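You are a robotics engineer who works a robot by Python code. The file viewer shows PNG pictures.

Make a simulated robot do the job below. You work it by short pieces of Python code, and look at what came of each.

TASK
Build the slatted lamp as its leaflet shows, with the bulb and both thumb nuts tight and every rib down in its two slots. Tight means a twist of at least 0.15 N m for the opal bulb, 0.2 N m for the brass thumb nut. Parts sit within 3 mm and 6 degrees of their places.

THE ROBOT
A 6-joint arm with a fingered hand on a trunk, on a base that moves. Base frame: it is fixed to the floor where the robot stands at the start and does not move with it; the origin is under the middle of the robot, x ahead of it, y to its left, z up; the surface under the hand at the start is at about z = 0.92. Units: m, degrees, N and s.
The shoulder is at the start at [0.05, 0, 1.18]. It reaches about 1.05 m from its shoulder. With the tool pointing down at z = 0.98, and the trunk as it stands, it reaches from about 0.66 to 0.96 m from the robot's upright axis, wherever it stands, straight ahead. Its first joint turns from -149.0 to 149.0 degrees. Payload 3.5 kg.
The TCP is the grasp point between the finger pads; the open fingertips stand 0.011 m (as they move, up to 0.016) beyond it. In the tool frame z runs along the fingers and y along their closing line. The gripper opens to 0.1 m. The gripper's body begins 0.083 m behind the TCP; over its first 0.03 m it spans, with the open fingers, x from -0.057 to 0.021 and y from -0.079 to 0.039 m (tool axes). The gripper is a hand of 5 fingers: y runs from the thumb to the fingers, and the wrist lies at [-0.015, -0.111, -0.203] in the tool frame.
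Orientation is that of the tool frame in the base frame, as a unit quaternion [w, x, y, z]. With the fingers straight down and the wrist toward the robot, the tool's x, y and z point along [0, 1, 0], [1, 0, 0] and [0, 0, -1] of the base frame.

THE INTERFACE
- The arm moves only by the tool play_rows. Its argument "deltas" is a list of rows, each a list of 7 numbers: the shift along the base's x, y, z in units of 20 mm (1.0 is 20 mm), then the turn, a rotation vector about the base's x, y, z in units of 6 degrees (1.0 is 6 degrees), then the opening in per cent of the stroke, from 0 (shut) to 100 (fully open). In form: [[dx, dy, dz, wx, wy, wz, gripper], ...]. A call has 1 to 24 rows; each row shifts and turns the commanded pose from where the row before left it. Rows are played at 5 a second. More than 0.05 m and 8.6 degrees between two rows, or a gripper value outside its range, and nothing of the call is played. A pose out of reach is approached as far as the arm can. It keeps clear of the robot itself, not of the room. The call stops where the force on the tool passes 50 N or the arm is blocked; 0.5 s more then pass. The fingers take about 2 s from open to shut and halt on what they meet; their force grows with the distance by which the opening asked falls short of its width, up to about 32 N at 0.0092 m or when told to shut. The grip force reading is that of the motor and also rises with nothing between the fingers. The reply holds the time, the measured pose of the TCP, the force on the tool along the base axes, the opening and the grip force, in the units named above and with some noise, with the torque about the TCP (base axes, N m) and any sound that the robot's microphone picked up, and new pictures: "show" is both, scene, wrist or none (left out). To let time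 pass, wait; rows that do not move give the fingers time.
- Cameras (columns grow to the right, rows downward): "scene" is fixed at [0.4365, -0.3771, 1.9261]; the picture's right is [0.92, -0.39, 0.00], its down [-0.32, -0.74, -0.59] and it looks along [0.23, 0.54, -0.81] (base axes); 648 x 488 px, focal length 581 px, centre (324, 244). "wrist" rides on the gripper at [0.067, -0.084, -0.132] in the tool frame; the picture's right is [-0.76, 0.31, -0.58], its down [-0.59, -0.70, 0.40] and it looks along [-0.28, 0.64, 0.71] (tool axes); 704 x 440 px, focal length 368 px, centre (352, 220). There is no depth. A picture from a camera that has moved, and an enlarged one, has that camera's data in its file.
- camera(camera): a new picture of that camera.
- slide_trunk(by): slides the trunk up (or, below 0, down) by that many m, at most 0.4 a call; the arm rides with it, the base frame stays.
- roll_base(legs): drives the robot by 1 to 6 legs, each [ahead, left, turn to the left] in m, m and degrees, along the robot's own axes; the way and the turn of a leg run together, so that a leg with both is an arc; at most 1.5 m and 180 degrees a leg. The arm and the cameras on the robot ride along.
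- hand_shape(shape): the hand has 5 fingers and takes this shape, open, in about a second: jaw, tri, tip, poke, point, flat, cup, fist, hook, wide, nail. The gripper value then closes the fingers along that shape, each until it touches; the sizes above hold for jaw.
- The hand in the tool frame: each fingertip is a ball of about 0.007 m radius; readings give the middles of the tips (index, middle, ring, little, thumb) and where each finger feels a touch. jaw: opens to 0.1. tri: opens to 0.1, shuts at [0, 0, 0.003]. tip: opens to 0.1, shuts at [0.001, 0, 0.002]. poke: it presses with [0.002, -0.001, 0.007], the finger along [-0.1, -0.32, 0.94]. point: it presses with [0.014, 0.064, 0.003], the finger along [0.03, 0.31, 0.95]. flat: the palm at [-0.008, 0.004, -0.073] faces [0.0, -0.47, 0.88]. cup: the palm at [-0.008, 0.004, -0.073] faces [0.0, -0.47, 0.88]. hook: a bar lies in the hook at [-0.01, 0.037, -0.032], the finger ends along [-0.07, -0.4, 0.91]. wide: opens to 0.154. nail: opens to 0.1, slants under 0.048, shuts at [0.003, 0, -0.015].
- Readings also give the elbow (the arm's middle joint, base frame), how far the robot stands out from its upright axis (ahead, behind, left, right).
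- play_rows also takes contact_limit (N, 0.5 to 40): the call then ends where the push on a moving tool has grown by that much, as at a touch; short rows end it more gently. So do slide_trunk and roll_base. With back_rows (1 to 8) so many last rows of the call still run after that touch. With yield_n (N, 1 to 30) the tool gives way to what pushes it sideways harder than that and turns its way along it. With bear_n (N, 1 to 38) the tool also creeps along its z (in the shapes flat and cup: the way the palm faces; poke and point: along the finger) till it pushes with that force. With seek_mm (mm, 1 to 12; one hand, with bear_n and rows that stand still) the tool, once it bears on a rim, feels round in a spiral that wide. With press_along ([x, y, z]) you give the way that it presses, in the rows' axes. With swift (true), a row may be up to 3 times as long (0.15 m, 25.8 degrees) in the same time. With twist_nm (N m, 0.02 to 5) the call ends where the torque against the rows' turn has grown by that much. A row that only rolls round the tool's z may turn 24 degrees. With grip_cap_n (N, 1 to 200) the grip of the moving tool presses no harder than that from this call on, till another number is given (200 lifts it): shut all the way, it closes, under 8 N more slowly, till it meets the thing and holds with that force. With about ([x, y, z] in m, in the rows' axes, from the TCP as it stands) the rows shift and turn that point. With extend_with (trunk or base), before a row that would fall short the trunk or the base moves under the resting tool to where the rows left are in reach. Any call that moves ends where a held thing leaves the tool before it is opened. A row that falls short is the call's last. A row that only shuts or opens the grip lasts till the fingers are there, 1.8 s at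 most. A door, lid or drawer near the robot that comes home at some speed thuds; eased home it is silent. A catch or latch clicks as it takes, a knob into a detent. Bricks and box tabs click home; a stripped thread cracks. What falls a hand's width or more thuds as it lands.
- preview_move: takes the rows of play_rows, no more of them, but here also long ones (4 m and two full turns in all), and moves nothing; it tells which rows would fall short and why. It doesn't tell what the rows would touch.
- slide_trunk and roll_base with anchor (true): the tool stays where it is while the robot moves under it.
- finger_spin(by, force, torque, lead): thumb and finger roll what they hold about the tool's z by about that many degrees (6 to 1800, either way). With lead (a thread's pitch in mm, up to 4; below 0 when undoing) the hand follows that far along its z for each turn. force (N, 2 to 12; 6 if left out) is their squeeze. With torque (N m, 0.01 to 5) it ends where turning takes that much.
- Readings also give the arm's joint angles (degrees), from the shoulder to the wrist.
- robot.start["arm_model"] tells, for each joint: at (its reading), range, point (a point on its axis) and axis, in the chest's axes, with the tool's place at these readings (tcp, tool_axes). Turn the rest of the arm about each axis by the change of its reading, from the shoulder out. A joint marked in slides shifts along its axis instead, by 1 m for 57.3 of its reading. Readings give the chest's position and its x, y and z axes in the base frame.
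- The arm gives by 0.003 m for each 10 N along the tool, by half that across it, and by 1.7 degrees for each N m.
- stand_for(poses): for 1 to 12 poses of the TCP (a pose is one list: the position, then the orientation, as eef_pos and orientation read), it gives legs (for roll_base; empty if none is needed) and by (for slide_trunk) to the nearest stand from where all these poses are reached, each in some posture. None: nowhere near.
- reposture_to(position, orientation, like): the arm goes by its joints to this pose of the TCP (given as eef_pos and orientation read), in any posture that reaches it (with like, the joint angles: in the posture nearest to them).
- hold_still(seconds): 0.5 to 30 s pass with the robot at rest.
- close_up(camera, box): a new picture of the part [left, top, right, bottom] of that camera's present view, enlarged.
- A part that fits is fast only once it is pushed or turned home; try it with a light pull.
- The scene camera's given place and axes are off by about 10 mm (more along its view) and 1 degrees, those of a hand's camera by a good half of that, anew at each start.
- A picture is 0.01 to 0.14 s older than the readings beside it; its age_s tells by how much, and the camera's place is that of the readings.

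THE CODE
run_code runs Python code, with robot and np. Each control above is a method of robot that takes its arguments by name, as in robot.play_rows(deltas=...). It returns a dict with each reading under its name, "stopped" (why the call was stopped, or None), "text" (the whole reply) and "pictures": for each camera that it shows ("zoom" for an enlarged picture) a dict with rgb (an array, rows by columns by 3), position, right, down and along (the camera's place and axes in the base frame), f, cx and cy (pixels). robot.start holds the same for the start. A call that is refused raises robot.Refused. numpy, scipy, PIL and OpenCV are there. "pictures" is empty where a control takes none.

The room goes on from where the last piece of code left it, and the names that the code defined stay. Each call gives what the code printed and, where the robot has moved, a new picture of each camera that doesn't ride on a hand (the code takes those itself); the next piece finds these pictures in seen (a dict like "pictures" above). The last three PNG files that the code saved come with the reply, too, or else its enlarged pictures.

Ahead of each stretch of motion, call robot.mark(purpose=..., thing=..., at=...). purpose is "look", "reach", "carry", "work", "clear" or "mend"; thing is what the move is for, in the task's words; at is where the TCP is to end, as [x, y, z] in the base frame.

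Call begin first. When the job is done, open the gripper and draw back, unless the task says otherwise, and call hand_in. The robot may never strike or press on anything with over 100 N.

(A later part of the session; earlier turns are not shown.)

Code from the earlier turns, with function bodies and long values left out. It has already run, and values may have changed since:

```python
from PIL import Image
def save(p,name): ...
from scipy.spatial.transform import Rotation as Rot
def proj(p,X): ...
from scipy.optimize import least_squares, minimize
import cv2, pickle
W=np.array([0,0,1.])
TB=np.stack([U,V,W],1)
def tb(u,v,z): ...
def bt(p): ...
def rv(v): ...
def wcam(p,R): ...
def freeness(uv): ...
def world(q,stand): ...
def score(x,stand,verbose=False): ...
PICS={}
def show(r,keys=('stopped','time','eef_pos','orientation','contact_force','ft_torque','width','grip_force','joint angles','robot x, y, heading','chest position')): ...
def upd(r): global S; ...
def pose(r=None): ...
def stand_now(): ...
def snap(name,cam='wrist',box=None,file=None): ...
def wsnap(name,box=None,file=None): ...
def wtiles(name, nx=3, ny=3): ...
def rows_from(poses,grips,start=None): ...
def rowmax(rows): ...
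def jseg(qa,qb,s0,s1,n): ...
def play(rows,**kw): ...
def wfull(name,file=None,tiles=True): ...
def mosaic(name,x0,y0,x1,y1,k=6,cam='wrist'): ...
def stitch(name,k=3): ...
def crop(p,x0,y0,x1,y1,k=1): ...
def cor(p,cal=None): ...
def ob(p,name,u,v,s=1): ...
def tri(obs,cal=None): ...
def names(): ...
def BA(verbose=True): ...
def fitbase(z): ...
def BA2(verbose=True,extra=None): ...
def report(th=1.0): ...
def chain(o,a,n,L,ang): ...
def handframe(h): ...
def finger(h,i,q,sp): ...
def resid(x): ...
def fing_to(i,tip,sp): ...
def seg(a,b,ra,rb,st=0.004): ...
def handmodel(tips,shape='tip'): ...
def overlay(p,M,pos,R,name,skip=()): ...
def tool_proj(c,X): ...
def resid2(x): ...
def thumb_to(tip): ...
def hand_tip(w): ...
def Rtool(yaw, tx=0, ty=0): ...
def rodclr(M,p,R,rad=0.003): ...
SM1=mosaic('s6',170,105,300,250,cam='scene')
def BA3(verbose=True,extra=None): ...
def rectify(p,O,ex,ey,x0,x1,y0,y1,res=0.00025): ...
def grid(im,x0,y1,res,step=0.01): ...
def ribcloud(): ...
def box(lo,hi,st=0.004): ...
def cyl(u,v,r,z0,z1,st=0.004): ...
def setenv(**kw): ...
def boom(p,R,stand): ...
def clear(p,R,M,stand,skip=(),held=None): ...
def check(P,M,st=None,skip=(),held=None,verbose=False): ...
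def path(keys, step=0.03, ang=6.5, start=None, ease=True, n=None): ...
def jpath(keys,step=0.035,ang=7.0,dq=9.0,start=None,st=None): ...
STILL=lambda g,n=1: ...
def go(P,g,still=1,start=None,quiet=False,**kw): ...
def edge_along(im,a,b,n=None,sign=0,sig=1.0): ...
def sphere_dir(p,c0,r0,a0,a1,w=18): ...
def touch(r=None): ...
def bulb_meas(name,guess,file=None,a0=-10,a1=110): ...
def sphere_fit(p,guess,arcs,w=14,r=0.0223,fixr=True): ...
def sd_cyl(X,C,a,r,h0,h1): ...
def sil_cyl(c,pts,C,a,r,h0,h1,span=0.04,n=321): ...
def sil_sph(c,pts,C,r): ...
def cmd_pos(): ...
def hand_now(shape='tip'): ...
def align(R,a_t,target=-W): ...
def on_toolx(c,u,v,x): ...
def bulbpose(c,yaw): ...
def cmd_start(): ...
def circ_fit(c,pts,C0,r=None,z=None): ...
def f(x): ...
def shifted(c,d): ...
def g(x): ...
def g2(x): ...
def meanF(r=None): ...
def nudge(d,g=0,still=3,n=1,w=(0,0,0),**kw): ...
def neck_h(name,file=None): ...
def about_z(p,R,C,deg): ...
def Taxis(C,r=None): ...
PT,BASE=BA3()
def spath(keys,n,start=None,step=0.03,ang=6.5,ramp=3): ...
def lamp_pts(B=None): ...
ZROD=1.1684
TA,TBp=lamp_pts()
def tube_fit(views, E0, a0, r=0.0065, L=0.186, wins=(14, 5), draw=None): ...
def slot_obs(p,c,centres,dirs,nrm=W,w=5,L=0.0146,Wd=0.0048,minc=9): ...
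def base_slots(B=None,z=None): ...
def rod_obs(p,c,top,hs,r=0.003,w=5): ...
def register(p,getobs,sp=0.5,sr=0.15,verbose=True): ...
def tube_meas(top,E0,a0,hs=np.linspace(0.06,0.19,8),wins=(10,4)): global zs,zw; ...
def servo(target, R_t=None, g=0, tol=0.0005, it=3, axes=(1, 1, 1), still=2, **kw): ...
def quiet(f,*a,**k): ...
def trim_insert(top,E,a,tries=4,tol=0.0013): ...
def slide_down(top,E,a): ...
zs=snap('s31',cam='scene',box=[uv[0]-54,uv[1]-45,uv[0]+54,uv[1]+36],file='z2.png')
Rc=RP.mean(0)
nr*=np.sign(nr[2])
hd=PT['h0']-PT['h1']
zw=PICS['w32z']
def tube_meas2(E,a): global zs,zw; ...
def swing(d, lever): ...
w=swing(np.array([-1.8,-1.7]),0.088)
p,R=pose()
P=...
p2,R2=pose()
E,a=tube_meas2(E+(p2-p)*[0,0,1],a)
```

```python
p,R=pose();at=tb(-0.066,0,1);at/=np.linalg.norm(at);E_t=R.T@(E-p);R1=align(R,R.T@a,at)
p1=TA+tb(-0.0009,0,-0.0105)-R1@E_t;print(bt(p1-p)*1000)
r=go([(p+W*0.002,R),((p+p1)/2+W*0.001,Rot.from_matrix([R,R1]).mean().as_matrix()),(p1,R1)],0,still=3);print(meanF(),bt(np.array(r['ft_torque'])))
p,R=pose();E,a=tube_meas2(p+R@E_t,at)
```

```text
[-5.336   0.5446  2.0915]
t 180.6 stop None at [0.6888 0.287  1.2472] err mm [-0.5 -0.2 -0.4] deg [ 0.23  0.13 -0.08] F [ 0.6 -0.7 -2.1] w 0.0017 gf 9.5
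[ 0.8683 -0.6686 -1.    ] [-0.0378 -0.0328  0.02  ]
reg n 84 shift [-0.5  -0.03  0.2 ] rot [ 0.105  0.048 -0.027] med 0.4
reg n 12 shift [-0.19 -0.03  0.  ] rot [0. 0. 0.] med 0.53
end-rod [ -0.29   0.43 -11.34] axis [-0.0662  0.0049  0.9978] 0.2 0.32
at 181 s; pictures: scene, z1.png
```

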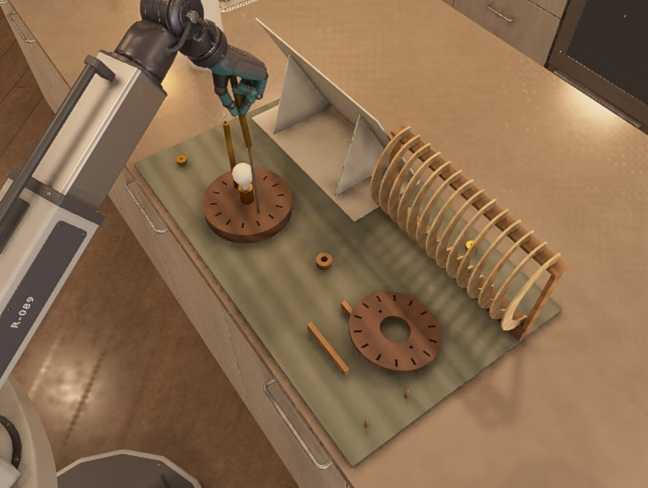

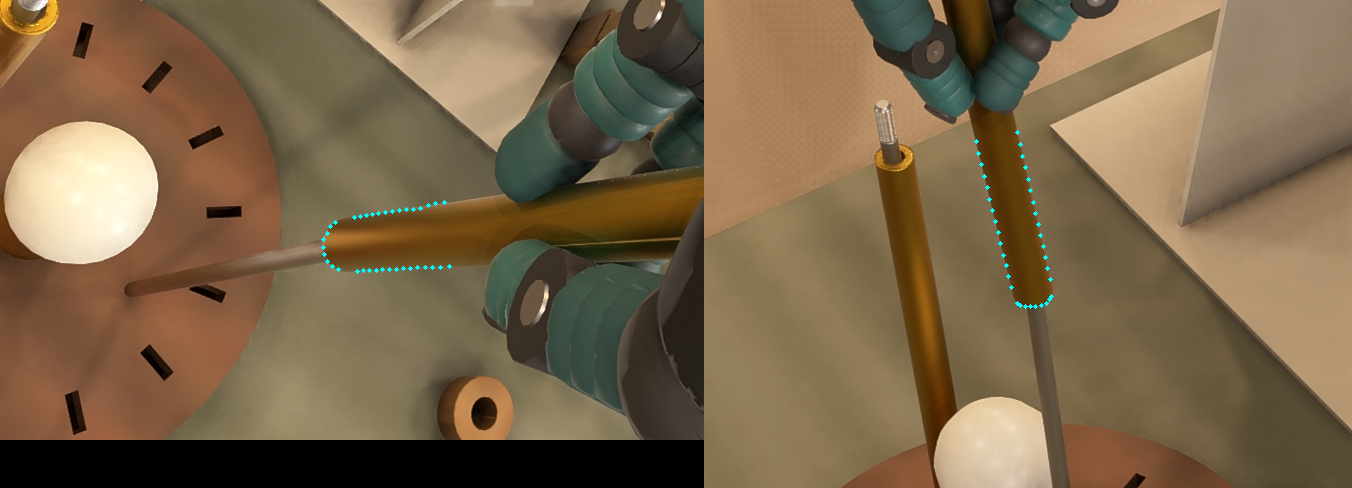

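```python
p,R=pose()
r=go([(p-W*d+tb(0,-0.0004,0),R) for d in (0.002,0.004,0.0065)],0,still=1,contact_limit=5);p2,R2=pose();touch()
E,a=tube_meas2(E+(p2-p)*[0,0,1],a)
```

```text
t 181.6 stop None at [0.6894 0.2864 1.2425] err mm [ 0.6 -0.2  1.8] deg [-0.   -0.16  0.17] F [1.  0.6 0. ] w 0.0017 gf 10.1
['ft_torque: [-0.02, -0.09, 0.01]', 'fingertips: [[0.009, 0.0077, 0.0021], [-0.0103, -0.0018, 0.0001], [-0.0227, -0.0195, -0.0549], [-0.0313, -0.0175, -0.0635], [0.001, -0.0114, 0.0028]]', 'touch: [[0.0061, 0.0044, 0.0035], [-0.0052, -0.0013, -0.0022], -, -, [0.0002, -0.0056, 0.0021]]']
reg n 84 shift [0.55 1.31 0.93] rot [-0.023 -0.126 -0.056] med 0.46
reg n 12 shift [-0.19 -0.05 -0.  ] rot [-0.  0.  0.] med 0.79
end-rod [ -0.31   0.31 -16.77] axis [-0.0664 -0.0076  0.9978] 0.23 0.58
at 182 s; pictures: scene, z1.png
```

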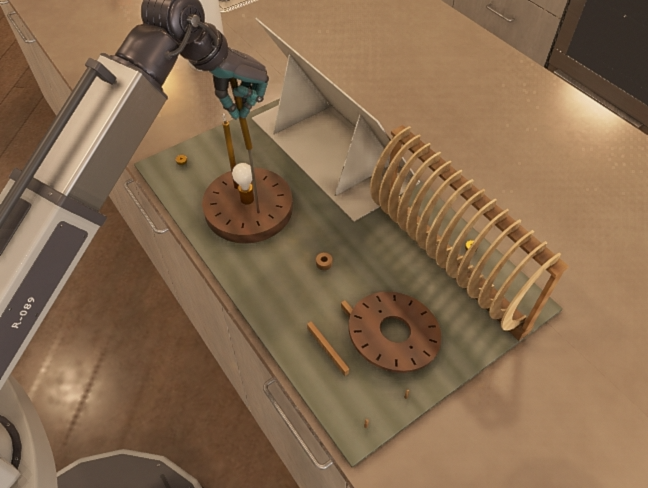

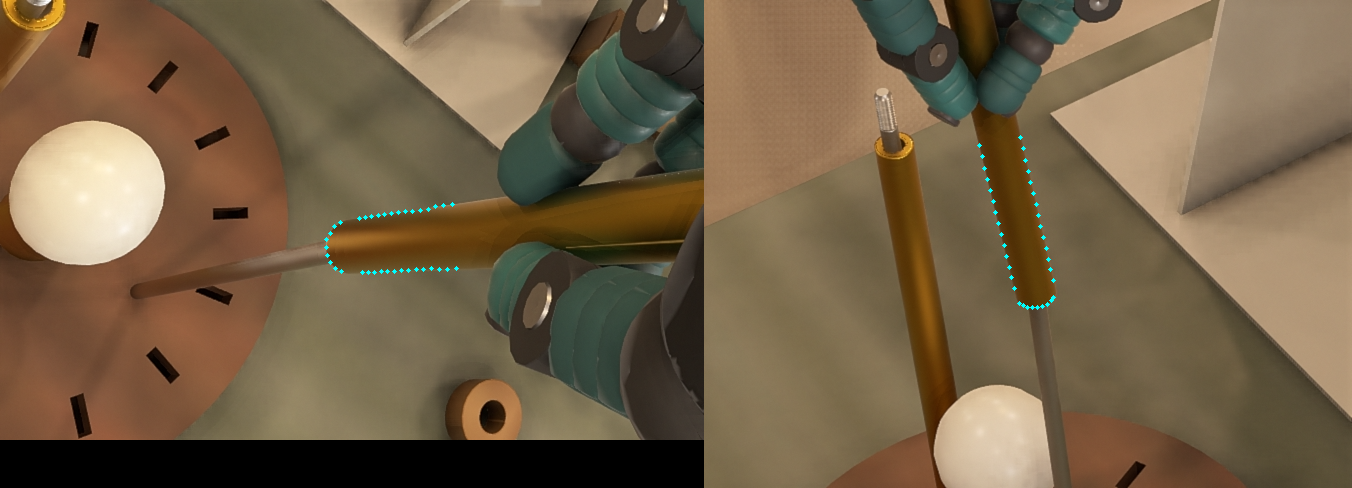

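```python
p,R=pose();E_t=R.T@(E-p);R1=align(R,R.T@a,W)
at_=lambda depth:(TA-W*depth-R1@E_t,R1)
robot.mark(purpose='carry',thing='brass sleeve',at=at_(0.183)[0].tolist())
k0=((p+at_(0.019)[0])/2,Rot.from_matrix([R,R1]).mean().as_matrix())
P=[k0,at_(0.021)]+[at_(d) for d in np.linspace(0.03,0.183,9)]
r=go(P,0,still=1,contact_limit=7);touch()
snap('ts',cam='scene',box=[175,115,335,235],file='z2.png')
```

```text
t 188.8 stop None at [0.696  0.2861 1.0762] err mm [ 0.2 -0.7 -0.2] deg [ 0.08  0.78 -0.03] F [ 3.2 -4.2  1.6] w 0.0 gf 10.0
['ft_torque: [0.17, 0.18, 0.01]', 'fingertips: [[0.009, 0.0077, 0.0021], [-0.0096, -0.0024, 0.0009], [-0.0227, -0.0195, -0.0549], [-0.0313, -0.0175, -0.0635], [0.001, -0.0114, 0.0028]]', 'touch: [[0.0062, 0.0052, 0.0029], [-0.0056, -0.0004, -0.0025], -, -, [0.0004, -0.0053, 0.0019]]']
at 189 s; pictures: scene, z2.png
```

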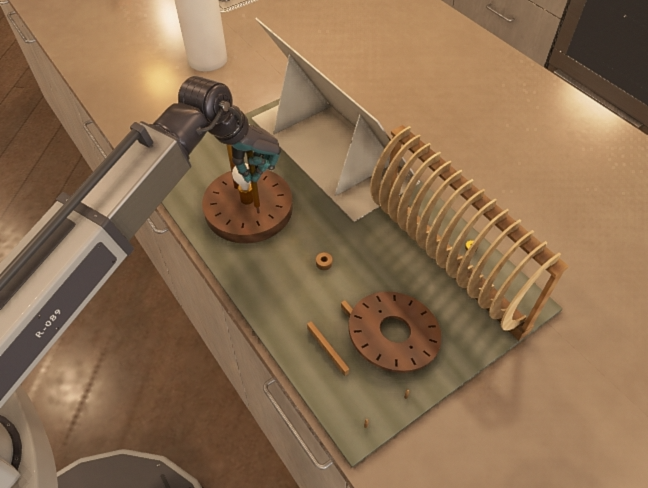

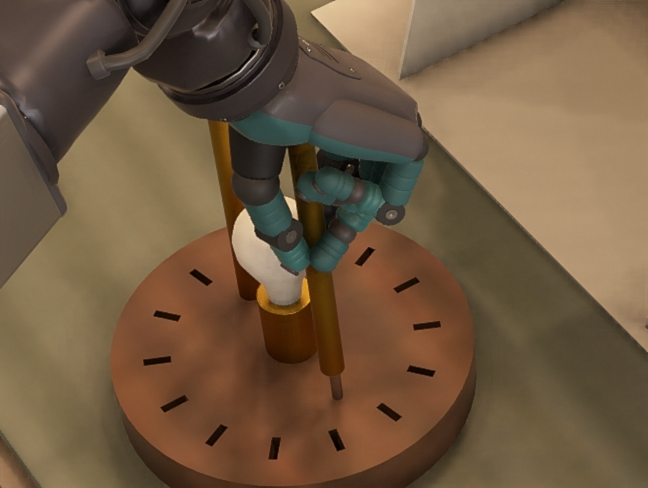

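```python
robot.mark(purpose='clear',thing='brass sleeve',at=(pose()[0]+W*0.125).tolist())
r=play(STILL(30,1),grip_cap_n=200);touch();print(meanF(),r['text'].split('chest axes')[1])
setenv(slA=cyl(*bt(TA)[:2],0.0065,0.96,1.1475));HT=hand_now('tri')
p,R=pose()
# ring grasp
eu=np.cross(hd/np.linalg.norm(hd),nr);eu/=np.linalg.norm(eu);ex=np.cross(eu,-nr);Rr=np.stack([ex,eu,-nr],1);print(bt(ex),bt(eu))
pr=Rc-eu*0.0587-nr*0.004+nr*0.003
print('ring tcp',bt(pr));snap('ts',cam='scene',box=[175,115,335,235],file='z2.png')
st=cmd_start()
P=path([(p+W*0.06+tb(0,-0.001,0),R),(p+W*0.122,R)],step=0.03,start=st);check(P,HT,verbose=True)
```

```text
['mean force: [0.49, -1.04, 0.04]', 'ft_torque: [-0.01, 0.04, -0.03]', 'fingertips: [[0.0086, 0.0217, 0.0043], [-0.009, 0.022, 0.0036], [-0.0242, -0.0162, -0.0419], [-0.0333, -0.0163, -0.0511], [0.0002, -0.0237, 0.0032]]']
[ 0.2592 -1.1201  0.04  ] : [[0.9766, 0.2152, 0.0006], [-0.2152, 0.9766, -0.0012], [-0.0008, 0.001, 1.0]]
stops so far: 1, the hardest at 59 N
[ 0.0078  1.     -0.005 ] [ 0.9876 -0.0085 -0.1569]
ring tcp [ 0.7034 -0.097   0.9611]
[0.6953 0.2865 1.0901] [-22.1 102.2   0.    8.2 -11.1 -78.9  16.2] (-0.0089, 'rodA', 't0')
[0.6962 0.2857 1.1146] [-22.  104.4   0.    8.6 -11.  -81.   15.6] (0.0049, 'rodA', 't0')
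[0.6965 0.2855 1.1391] [-22.  106.5   0.    9.  -10.9 -83.1  15.2] (0.0093, 'slA', 't2')
[0.6965 0.2856 1.1636] [-22.  108.6   0.    9.4 -10.9 -85.2  14.8] (0.0108, 'slA', 'f02')
[0.6965 0.2862 1.1881] [-22.  110.7   0.    9.9 -10.8 -87.2  14.5] (0.0157, 'rodA', 'f02')
[0.6965 0.2865 1.1979] [-22.1 111.5   0.   10.1 -10.9 -88.   14.3] (0.0217, 'rodA', 'f02')
n 6 qmin [-22.1 102.2   8.2 -11.1 -88.   14.3] qmax [-22.  111.5  10.1 -10.8 -78.9  16.2] dq 2.2 clear (-0.0089, 'rodA', 't0') at 0
at 191 s; pictures: scene, z2.png
```

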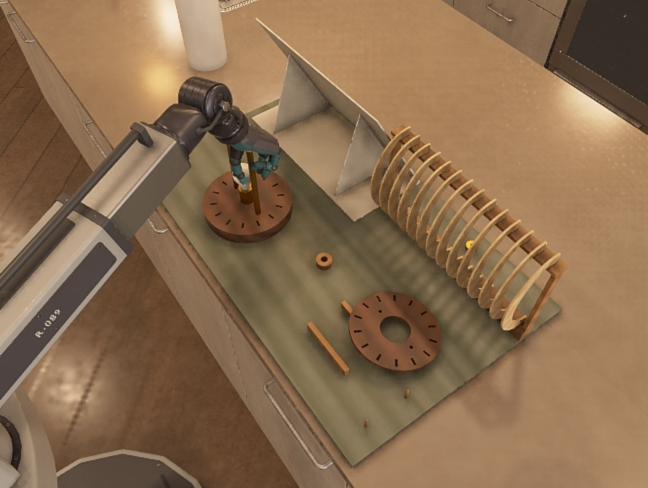

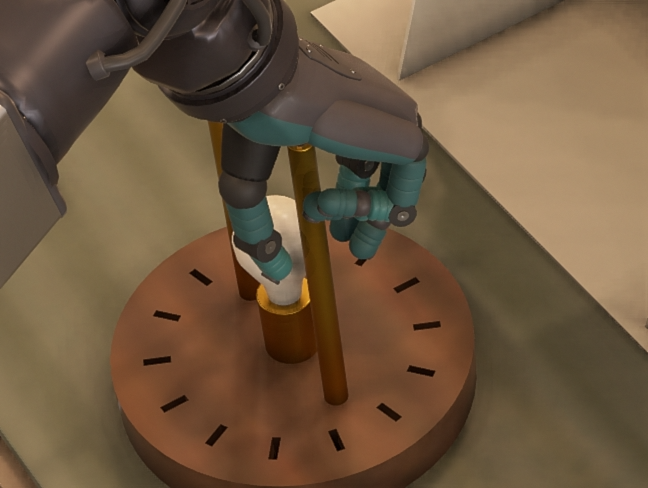

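```python
r=go(P,30,still=0,start=st,quiet=True)
robot.mark(purpose='reach',thing='top ring',at=pr.tolist())
st=cmd_start();p,R=st
P=spath([(p+tb(0,-0.07,0.0),R),(pr+tb(0.008,0.06,0.09),Rr),(pr+nr*0.03,Rr)],15,start=st,ramp=2);check(P,HT)
r=go(P,[30]*3+[76]*12,still=2,start=st);touch()
wfull('w33','z1.png');stitch('w33')
```

```text
n 15 qmin [-21.5  92.8   6.  -11.1 -87.6 -16.8] qmax [ 16.  112.2   9.8   7.5 -65.8  13.6] dq 3.2 clear (0.0111, 'ring', 'f02') at 14
t 197.5 stop None at [ 0.7077 -0.0993  0.9899] err mm [-0.4 -2.4 -0.8] deg [0.03 0.21 0.16] F [ 0.6 -0.  -0.6] w 0.0762 gf 0.0
['mean force: [0.1, -0.19, -0.05]', 'ft_torque: [-0.01, 0.0, 0.02]', 'fingertips: [[0.0073, 0.0451, 0.0037], [-0.008, 0.0447, 0.0039], [-0.0229, -0.0167, -0.0407], [-0.0331, -0.0168, -0.0486], [-0.0002, -0.0458, 0.0025]]']
at 197 s; pictures: scene, z1.png
```

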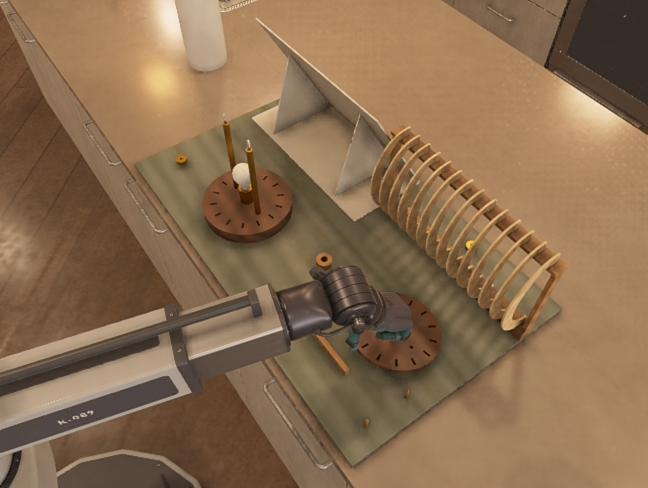

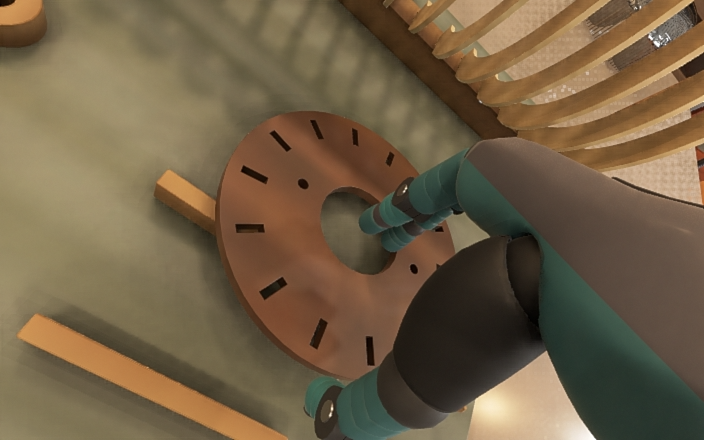

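```python
RS=0.073;RH=0.0462
def ring_slots(C,M):
    a=np.radians(np.arange(14)*360/14);d=np.c_[np.cos(a),np.sin(a),0*a]@M.T;return C+d*RS,d
def circ_obs(p,c,C,M,r,angs,w=5,sign=1,minc=6):
    im=np.asarray(p['rgb']).astype(np.float32);out=[]
    for t in np.radians(angs):
        d=M@[np.cos(t),np.sin(t),0];X=C+d*r;a=proj(c,X);tt=proj(c,X+np.cross(M[:,2],d)*0.001)-a;g=np.array([-tt[1],tt[0]]);g/=np.linalg.norm(g);g*=np.sign(g@(proj(c,X+d*0.001)-a))
        if 8<a[0]<im.shape[1]-8 and 8<a[1]<im.shape[0]-8:
            e,st=edge_along(im,a-g*w,a+g*w,sign=sign)
            if st>minc: out.append((X,g,e))
    return out
def ring_obs(p,c,C,M,w):
    O=slot_obs(p,c,*ring_slots(C,M),nrm=M[:,2],w=w);im=np.asarray(p['rgb'])
    for s_ in(1,-1):
        X=C+M[:,1]*RH*s_;uv=proj(c,X)
        if 10<uv[0]<im.shape[1]-10 and 10<uv[1]<im.shape[0]-10 and im[int(uv[1]),int(uv[0])].mean()<55:
            O+=circ_obs(p,c,X,M,0.0037,np.arange(0,360,45),w=w)
    return O
def ring_fit(views,C,M,wins=(10,6,4),draw=None,fix=None):
    for w in wins:
        OO=[(c,ring_obs(c,c,C,M,w*min(1.5,max(0.6,c['f']/np.linalg.norm(C-c['position'])/4000)))) for c in views];OO=[(c,O) for c,O in OO if O]
        D=[(c,(np.array([o[0] for o in O])-C)@M,np.array([o[1] for o in O]),np.array([o[2] for o in O])) for c,O in OO]
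        def f(x):
            C2=C+x[:3]/1000;M2=rv(x[3:])@M
            return np.concatenate([((proj(c,C2+X@M2.T)-E_)*G).sum(1) for c,X,G,E_ in D]+[x*(0.02 if fix is None else fix)])
        s=least_squares(f,np.zeros(6),loss='soft_l1',f_scale=0.7);C=C+s.x[:3]/1000;M=rv(s.x[3:])@M
    if draw:
        ims=[]
        for c,O in OO:
            im=np.asarray(c['rgb']).copy()
            for o in O: cv2.circle(im,(int(o[2][0]),int(o[2][1])),1,(0,255,255),-1)
            im=cv2.resize(im,None,fx=600/im.shape[0],fy=600/im.shape[0]);ims.append(im)
        Image.fromarray(np.concatenate(ims,1)).save(draw)
    print('ring fit n',[len(O) for c,O in OO],'med',np.median(abs(s.fun[:-6])).round(2));return C,M
Mr=np.stack([eu,np.cross(nr,eu),nr],1)
v=cor(crop(PICS['w33M'],600,280,1450,1200))
C_,M_=ring_fit([v],Rc,Mr,draw='z1.png');print(bt(C_-Rc)*1000,bt(M_[:,2]),bt(M_[:,0]))
p,R=pose();print('ring centre in tool',R.T@(C_-p))
```

```text
ring fit n [114] med 0.37
[-0.5436 -1.244   0.4259] [0.1584 0.0019 0.9874] [ 0.9874 -0.0063 -0.1584]
ring centre in tool [0.001  0.0585 0.0276]
at 197 s; pictures: z1.png
```

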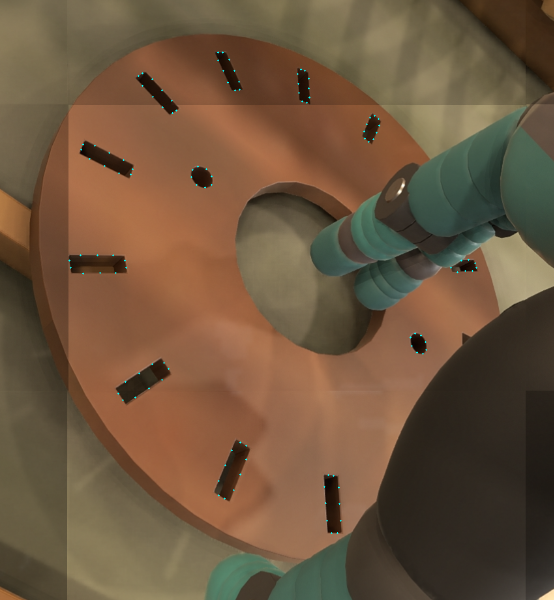

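```python
Rr=np.stack([M_[:,1],M_[:,0],-M_[:,2]],1);pr=C_-Rr@[0.0,0.058,-0.0012]
st=cmd_start()
r=go(path([(pr,Rr)],step=0.012,start=st),76,still=2,start=st);p,R=pose();o=R.T@(C_-p);print('ring centre in tool',o)
if abs(o[2]+0.0012)>0.0012: servo(pr,g=76,it=1);p,R=pose();print(R.T@(C_-p))
r=play(STILL(0,1),grip_cap_n=16);touch();print(r['time'],r['grip_force'],r['width'])
if r['grip_force']<12: r=play(STILL(0,3));touch();print(r['time'],r['grip_force'],r['width'])
v=cor(wsnap('w34',[190,90,490,400],'z2.png'));p,R=pose()
C2,M2=ring_fit([v],C_,M_,draw='z1.png');print(bt(C2-C_)*1000,bt(M2[:,2]),'in tool',R.T@(C2-p),R.T@M2[:,2])
```

```text
t 198.8 stop None at [ 0.703  -0.0989  0.9627] err mm [-0.5 -0.5  1.4] deg [ 0.38 -0.09  0.17] F [-0.1  0.8  0.2] w 0.0762 gf 0.0
ring centre in tool [0.0003 0.0587 0.0002]
  servo cmd [ 0.5  0.5 -1.4] got [ 2.4  1.2 -2.4] left [-1.9 -0.7  1. ]
[-0.001   0.056  -0.0018]
['mean force: [0.21, -0.01, -0.02]', 'ft_torque: [0.02, 0.01, -0.02]', 'fingertips: [[0.0093, 0.0329, 0.0044], [-0.0084, 0.0334, 0.0038], [-0.0228, -0.0175, -0.044], [-0.033, -0.0166, -0.0519], [-0.0005, -0.0364, 0.0031]]', 'touch: [[0.011, 0.0286, 0.0022], [-0.0111, 0.029, 0.0042], -, -, [0.0, -0.0303, 0.0032]]']
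201.0 15.8 0.0543
ring fit n [93] med 0.23
[-0.9332  1.2326 -1.2214] [0.1575 0.0008 0.9875] in tool [ 0.0004  0.0553 -0.0003] [ 0.005   0.0005 -1.    ]
at 201 s; pictures: scene, z2.png, z1.png
```

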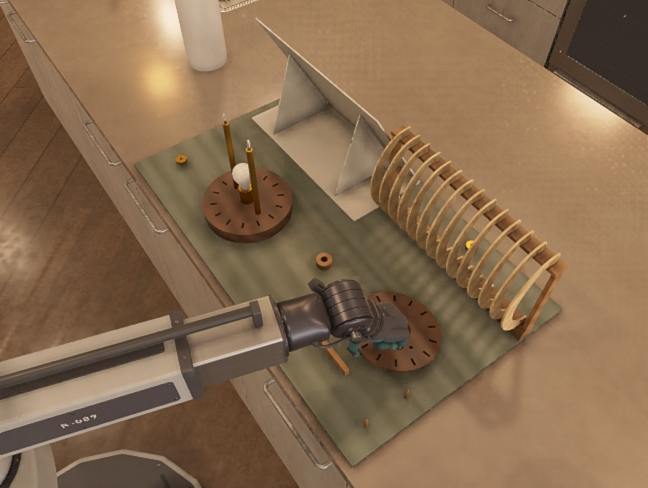

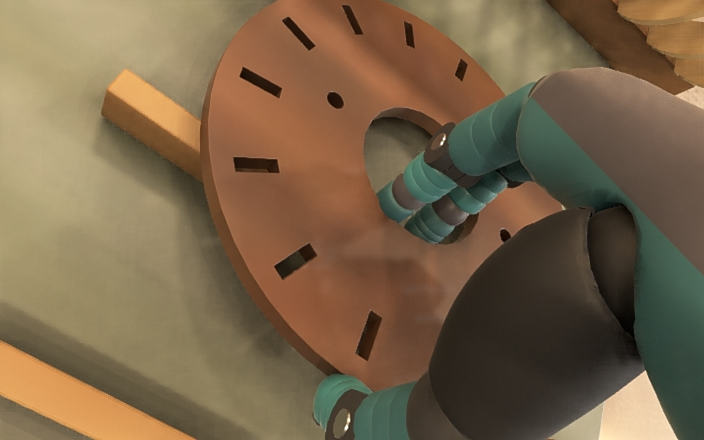

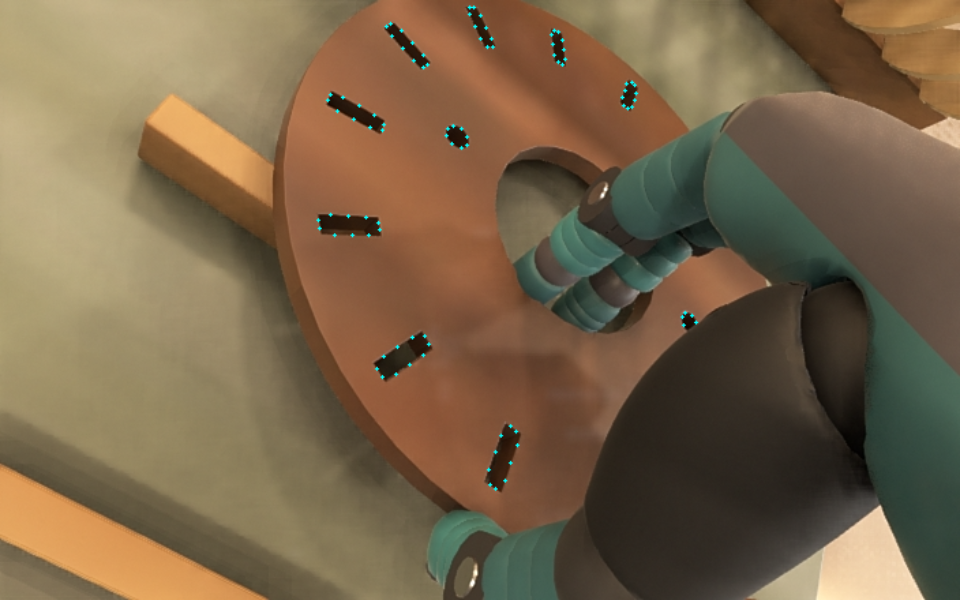

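```python
def base_fit(p,B=None):
    B=np.array(BASE if B is None else B,float);c=cor(p)
    for w in(8,4):
        O=slot_obs(p,c,*base_slots(B),w=w);X=np.array([o[0] for o in O]);G=np.array([o[1] for o in O]);E_=np.array([o[2] for o in O]);C0=tb(B[0],B[1],B[2])/1000
        s=least_squares(lambda x:((proj(c,C0+tb(x[0],x[1],0)/1000+(X-C0)@rv([0,0,x[2]]).T)-E_)*G).sum(1),[0,0,0],loss='soft_l1',f_scale=0.7)
        B[0]+=s.x[0];B[1]+=s.x[1];B[4]+=s.x[2]
    return B,len(O),np.median(abs(s.fun))
B0,n,e=base_fit(SM1);print('start',B0,n,e)
z=snap('b1',cam='scene',box=[195,162,303,243]);B1,n,e=base_fit(z);print('now',B1,n,e)
BASE0=BASE.copy();BASE=BASE0+(B1-B0);TA,TBp=lamp_pts();print(BASE,bt(TA),bt(TBp))
def lampM(): return rv([0,0,12.2+BASE[4]])
def lampC(z): return tb(BASE[0]/1000,BASE[1]/1000,z)
p,R=pose();Cr_t=R.T@(C2-p);Mr_t=R.T@M2
RING=cyl(0,0,0.0875,-0.008,0,0.008)@TB@Mr_t.T+Cr_t
Rh=lampM()@Mr_t.T;ph=lampC(ZROD+0.008+0.014)-Rh@Cr_t;setenv(ring=None)
robot.mark(purpose='carry',thing='top ring',at=(ph-W*0.035).tolist())
st=cmd_start()
P=spath([(p+W*0.04,R),(p+tb(-0.03,0.07,0.17),Rh),(ph+tb(0,-0.15,0.012),Rh),(ph,Rh)],20,start=st,ramp=4);check(P[2:],hand_now('tri'),held=RING);print(rowmax(rows_from(P,[0]*len(P))))
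r=go(P[:4],0,still=1,start=st);touch()
v=cor(wsnap('w35',[190,90,490,400],'z2.png'));p,R=pose()
C2,M2=ring_fit([v],p+R@Cr_t,R@Mr_t,draw='z1.png');print('in tool',R.T@(C2-p),R.T@M2[:,2])
```

```text
start [694.788  332.9769 961.3197  73.0114   0.4885] 129 0.25430536103922824
now [695.2594 333.333  961.3197  73.0114   0.6613] 120 0.26078170366666087
[695.2011 333.5315 961.3197  73.0114   0.6995] [0.6958 0.2871 1.1684] [0.6946 0.3799 1.1684]
n 18 qmin [-29.5  93.6   2.2 -16.9 -79.  -17.3] qmax [ 16.3 115.2   6.1   8.9 -66.8  27.1] dq 4.5 clear (0.0213, 'rodB', 'held') at 14
(np.float64(0.039012427453853936), np.float64(2.148440983071559))
t 202.4 stop None at [ 0.7041 -0.0925  1.0294] err mm [ 1.   0.8 -0.4] deg [ 0.22  0.4  -0.36] F [ 0.  -0.4 -0.9] w 0.0525 gf 16.2
['ft_torque: [0.0, 0.04, 0.01]', 'fingertips: [[0.0076, 0.0322, 0.0042], [-0.0084, 0.0334, 0.0038], [-0.0232, -0.0202, -0.0548], [-0.032, -0.0168, -0.0628], [-0.0005, -0.0364, 0.0031]]', 'touch: [[0.0094, 0.0291, 0.0024], [-0.0101, 0.0289, 0.003], -, -, [0.0001, -0.0304, 0.0028]]']
ring fit n [81] med 0.25
in tool [ 0.0001  0.0559 -0.0013] [ 0.0202 -0.0031 -0.9998]
at 202 s; pictures: scene, z2.png, z1.png
```

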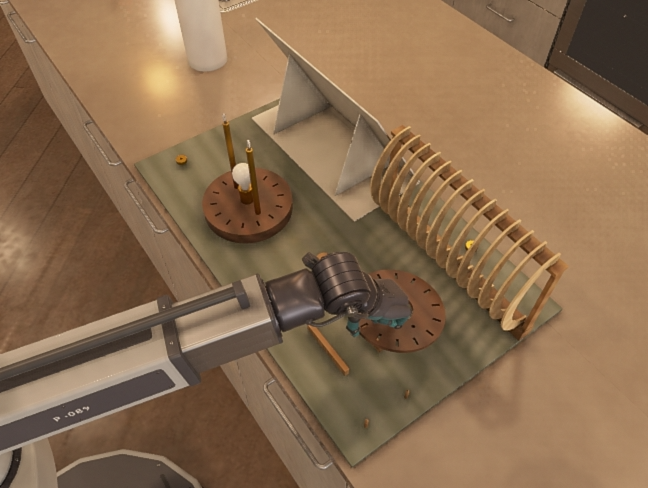

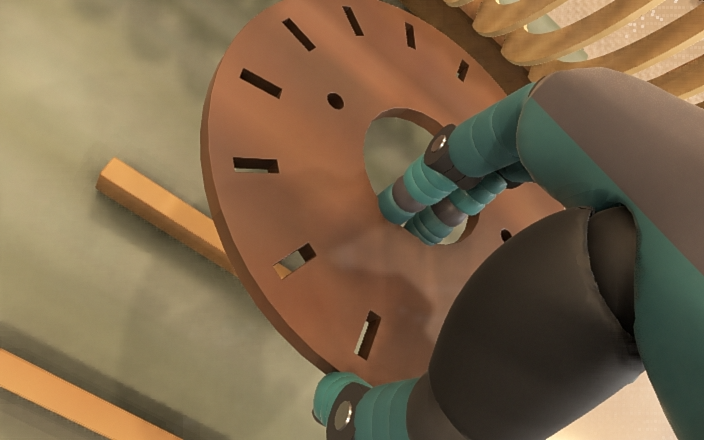

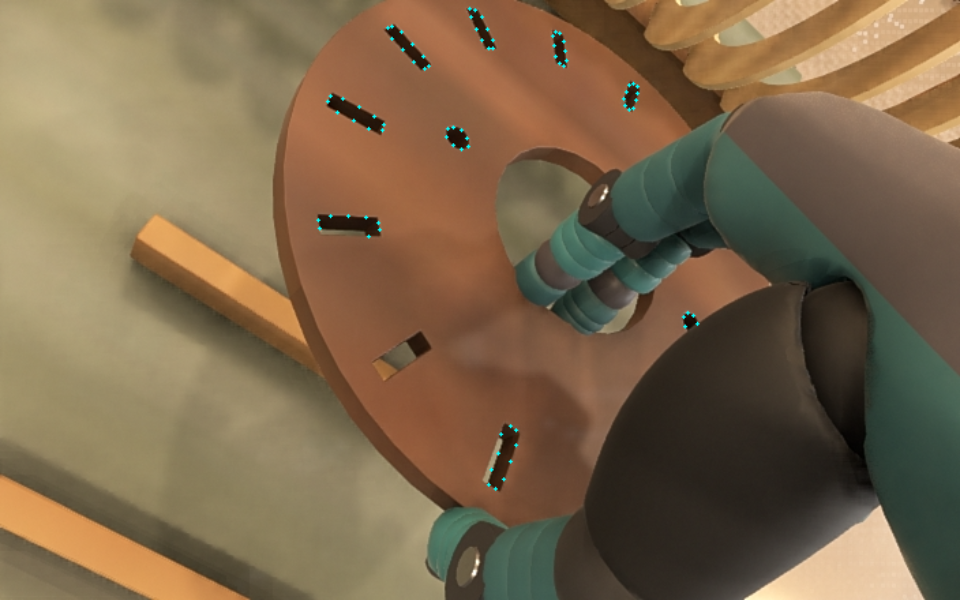

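```python
r=go(P[4:],0,still=2,start=(cmd_pos(),pose()[1]));touch()
def ring_views():
    global zw,zs
    zw=wsnap('rw',[150,90,490,420]);zs=snap('rs',cam='scene',box=[175,80,295,170]);return cor(zw),cor(zs)
cw,cs=ring_views();save(zw,'z1.png');save(zs,'z2.png')
p,R=pose();C2,M2=ring_fit([cs],p+R@Cr_t,R@Mr_t,draw='z3.png',fix=np.array([.02,.02,1.0,1,1,.02]))
print('scene: centre-lamp',bt(C2-lampC(ZROD+0.008))*1000,'rot',bt(np.degrees(Rot.from_matrix(M2@lampM().T).as_rotvec())))
print('hand :',bt(p+R@Cr_t-lampC(ZROD+0.008))*1000,bt(np.degrees(Rot.from_matrix(R@Mr_t@lampM().T).as_rotvec())))
```

```text
t 207.1 stop None at [0.6401 0.3323 1.1907] err mm [0.2 0.3 0.6] deg [-0.51 -0.61  0.16] F [ 0.9  0.2 -2.4] w 0.0518 gf 16.2
['mean force: [-0.02, -0.07, -1.08]', 'ft_torque: [-0.01, 0.06, 0.02]', 'fingertips: [[0.0076, 0.0322, 0.0042], [-0.0084, 0.0334, 0.0038], [-0.0227, -0.0191, -0.0557], [-0.032, -0.0168, -0.0628], [0.0, -0.0344, 0.0036]]', 'touch: [[0.01, 0.0285, 0.0023], [-0.0096, 0.0288, 0.004], -, -, [0.0007, -0.0295, 0.0032]]']
ring fit n [112] med 0.18
scene: centre-lamp [ 3.2201  1.4572 16.1109] rot [-1.5901 -0.4176  0.1033]
hand : [ 0.1547  0.4124 15.2188] [-0.5095 -0.606   0.16  ]
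at 207 s; pictures: scene, z1.png, z2.png, z3.png
```

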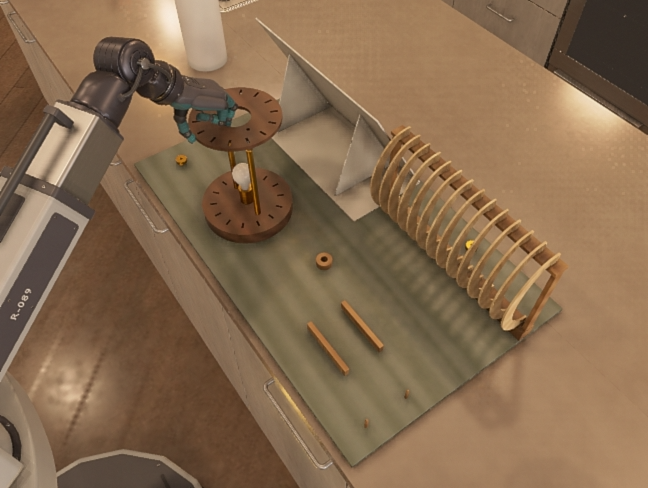

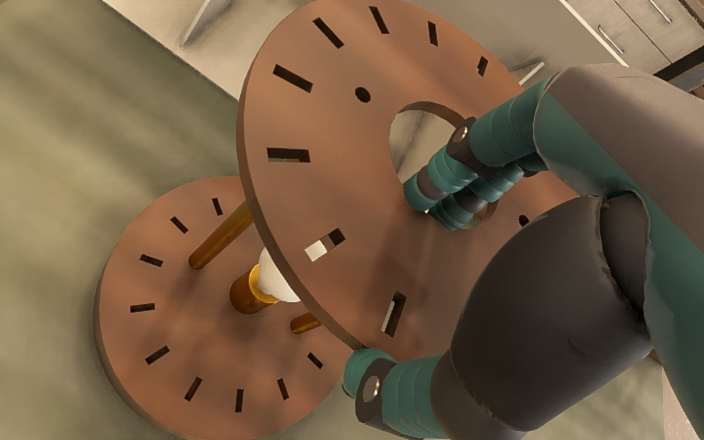

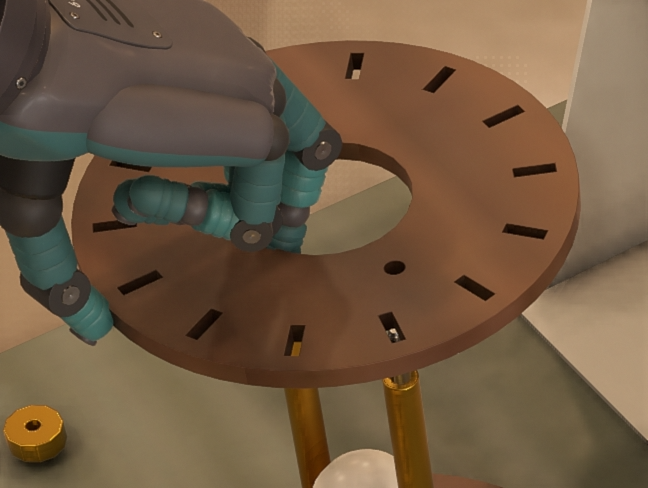

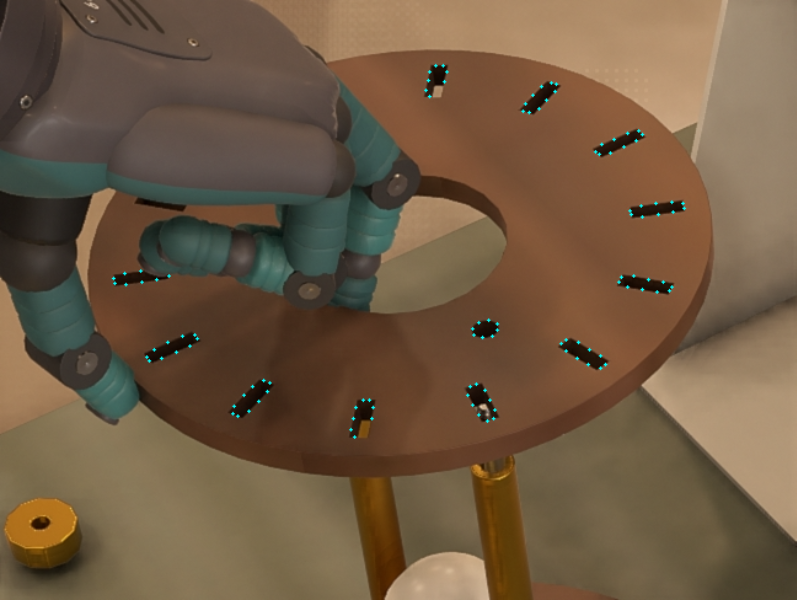

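```python
def ring_obs(p,c,C,M,w):
    im=np.asarray(p['rgb']).astype(np.float32);out=[];Hh,Ww=im.shape[:2];nrm=M[:,2];L=0.0146;Wd=0.0048
    for Cs,d in zip(*ring_slots(C,M)):
        n=np.cross(nrm,d);uv=proj(c,Cs)
        if not(14<uv[0]<Ww-14 and 14<uv[1]<Hh-14): continue
        o=[]
        for X,m,t in [(Cs+d*L*f+n*s*Wd/2,n*s,d) for f in(-.35,-.12,.12,.35) for s in(1,-1)]+[(Cs+d*s*L/2+n*Wd*f,d*s,n) for f in(-.2,.2) for s in(1,-1)]:
            a=proj(c,X);tt=proj(c,X+t*0.001)-a;g=np.array([-tt[1],tt[0]]);g/=np.linalg.norm(g);g*=np.sign(g@(proj(c,X+m*0.001)-a))
            e,st=edge_along(im,a-g*w,a+g*w,sign=1)
            q=e+g*3;q2=e-g*2.5
            if not(0<q[0]<Ww-1 and 0<q[1]<Hh-1): continue
            o_=im[int(q[1]),int(q[0])];i_=im[int(np.clip(q2[1],0,Hh-1)),int(np.clip(q2[0],0,Ww-1))]
            wood=o_[0]>1.28*o_[1] and o_[0]>60 and o_[1]>1.1*o_[2] and o_[1]<2.1*o_[2]
            if st>9 and wood and i_.mean()<0.7*o_.mean(): o.append((X,g,e))
        if len(o)>=5: out+=o
    for s_ in(1,-1):
        X=C+M[:,1]*RH*s_;uv=proj(c,X)
        if 10<uv[0]<Ww-10 and 10<uv[1]<Hh-10 and im[int(uv[1]),int(uv[0])].mean()<45 and (im[int(uv[1]),int(uv[0])][0]>im[int(uv[1]),int(uv[0])][1]):
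            out+=circ_obs(p,c,X,M,0.0037,np.arange(0,360,45),w=w,minc=12)
    return out
def ring_meas(C,M,draw='z3.png'):
    cw,cs=ring_views();cw=register(zw,lambda c,w:slot_obs(zw,c,*base_slots(),w=w))
    Cw,Mw=quiet(ring_fit,[cw],C,M,wins=(14,8,4));Cs,Ms=quiet(ring_fit,[cs],C,M,wins=(10,6,4))
    C2,M2=ring_fit([cw,cs],(Cw+Cs)/2,Mw,wins=(8,4),draw=draw)
    for n,(a,b) in dict(wrist=(Cw,Mw),scene=(Cs,Ms),both=(C2,M2)).items(): print(n,(bt(a-lampC(ZROD+0.008))*1000).round(2),'rot',bt(np.degrees(Rot.from_matrix(b@lampM().T).as_rotvec())).round(2))
    return C2,M2
C2,M2=ring_meas(C2,M2)
```

```text
reg n 90 shift [0.11 0.51 0.6 ] rot [ 0.199 -0.163  0.153] med 0.32
ring fit n [94, 136] med 0.25
wrist [ 2.52  0.76 16.24] rot [-1.37 -0.49  0.18]
scene [ 2.95  0.9  16.62] rot [-1.61 -0.41  0.11]
both [ 2.84  0.92 16.52] rot [-1.74 -0.37  0.17]
at 207 s; pictures: z3.png
```

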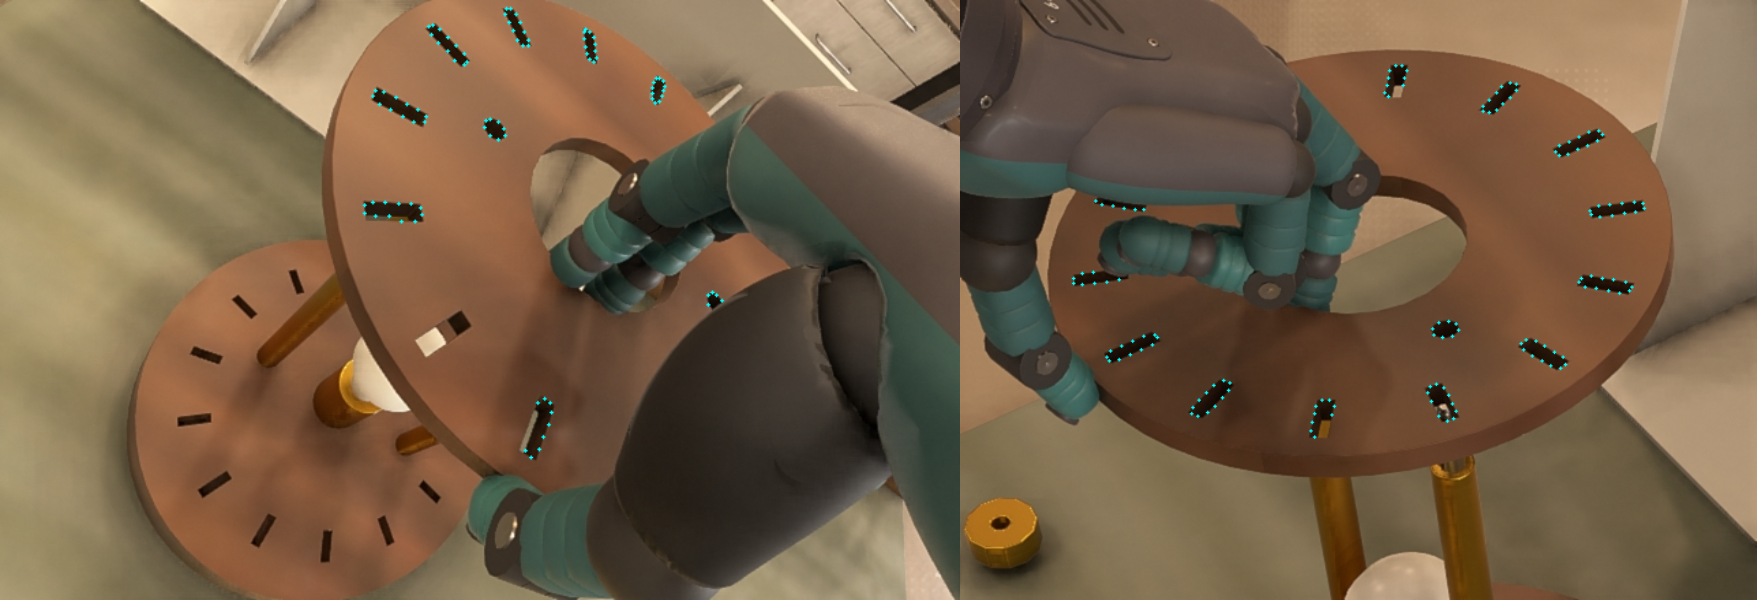

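```python
def move_held(C,M,Ct,Mt,n=3,still=2,**kw):
    p,R=pose();dR=Mt@M.T;R1=dR@R;p1=Ct+dR@(p-C);c0=cmd_pos()
    r=go(spath([(p1,R1)],n,ramp=1),0,still=still,quiet=True,**kw);p2,R2=pose()
    print('cmd',(bt(p1-p)*1000).round(1),'read',(bt(p2-p)*1000).round(1),'cmd-meas before',(bt(c0-p)*1000).round(1),'after',(bt(cmd_pos()-p2)*1000).round(1),'rot err',bt(np.degrees(Rot.from_matrix(R2@R1.T).as_rotvec())).round(2));return r
Ct=lampC(ZROD+0.008+0.0025);r=move_held(C2,M2,Ct,lampM())
C2,M2=ring_meas(Ct,lampM())
```

```text
cmd [ -2.9  -0.7 -13.7] read [ -3.   -1.1 -14.3] cmd-meas before [-0.1 -0.5 -0.6] after [ 0.1 -0.2  0.1] rot err [-0.08 -0.04  0.18]
reg n 90 shift [0.11 0.17 0.05] rot [ 0.037 -0.069  0.135] med 0.35
ring fit n [97, 129] med 0.19
wrist [-0.01 -0.03  2.57] rot [ 0.29 -0.11  1.16]
scene [ 0.02 -0.73  2.85] rot [ 0.17 -0.09  1.08]
both [ 0.28 -0.14  2.32] rot [ 0.22 -0.08  1.11]
at 208 s; pictures: scene, z3.png
```

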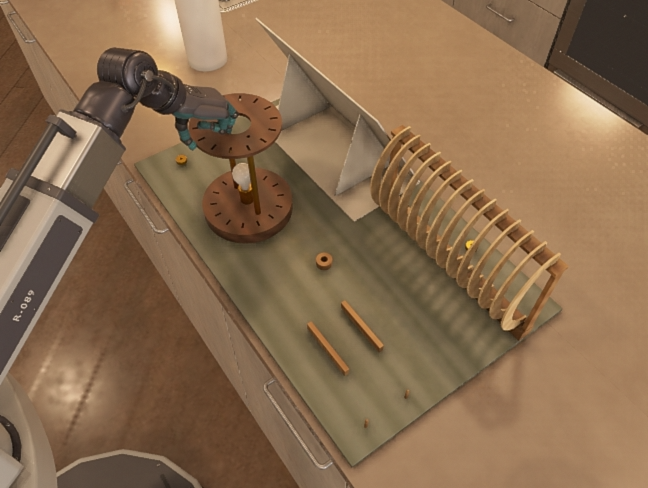

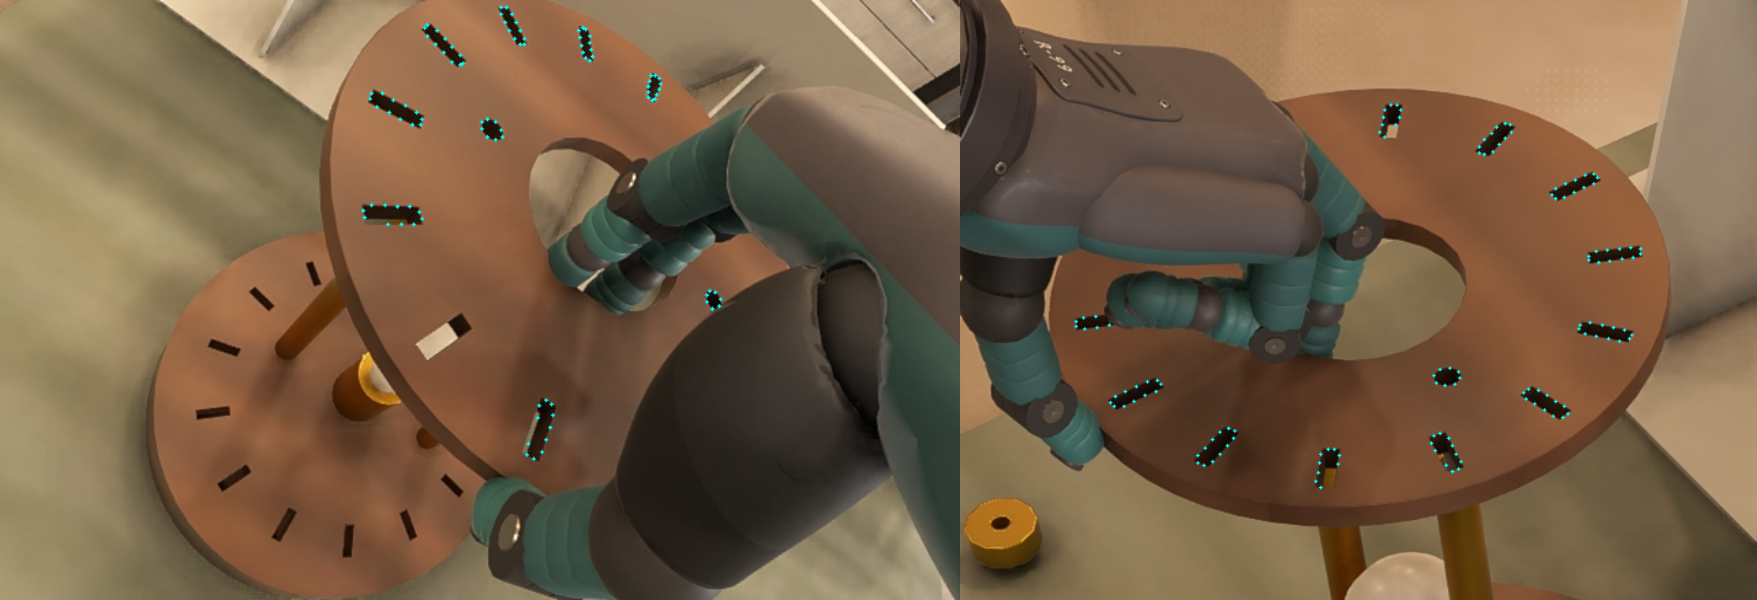

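```python
p,R=pose();dR=lampM()@M2.T;R1=dR@R
def rp(h): return (lampC(ZROD+0.008+h)+dR@(p-C2),R1)
r=go([rp(h) for h in (0.0018,0.0,-0.003,-0.006,-0.009,-0.0115)],0,still=1,contact_limit=3.5);print(meanF())
C2,M2=ring_meas(lampC(ZROD+0.008+0.0023)+(pose()[0]-p)*[0,0,1],lampM())
```

```text
t 209.7 stop None at [0.6371 0.3324 1.1622] err mm [ 0.3 -0.1 -0.5] deg [ 0.15  0.02 -0.2 ] F [-1.5 -2.4 -1.6] w 0.0518 gf 15.8
[-1.4503 -2.4488 -1.6   ]
reg n 90 shift [0.09 0.2  0.85] rot [ 0.031 -0.21   0.141] med 0.31
ring fit n [81, 124] med 0.24
wrist [ -0.92   0.67 -11.2 ] rot [ 1.99 -0.41 -0.47]
scene [ -0.08  -0.22 -10.94] rot [ 2.07 -0.27 -0.51]
both [  0.06   0.47 -11.74] rot [ 1.81 -0.34 -0.48]
at 210 s; pictures: scene, z3.png
```

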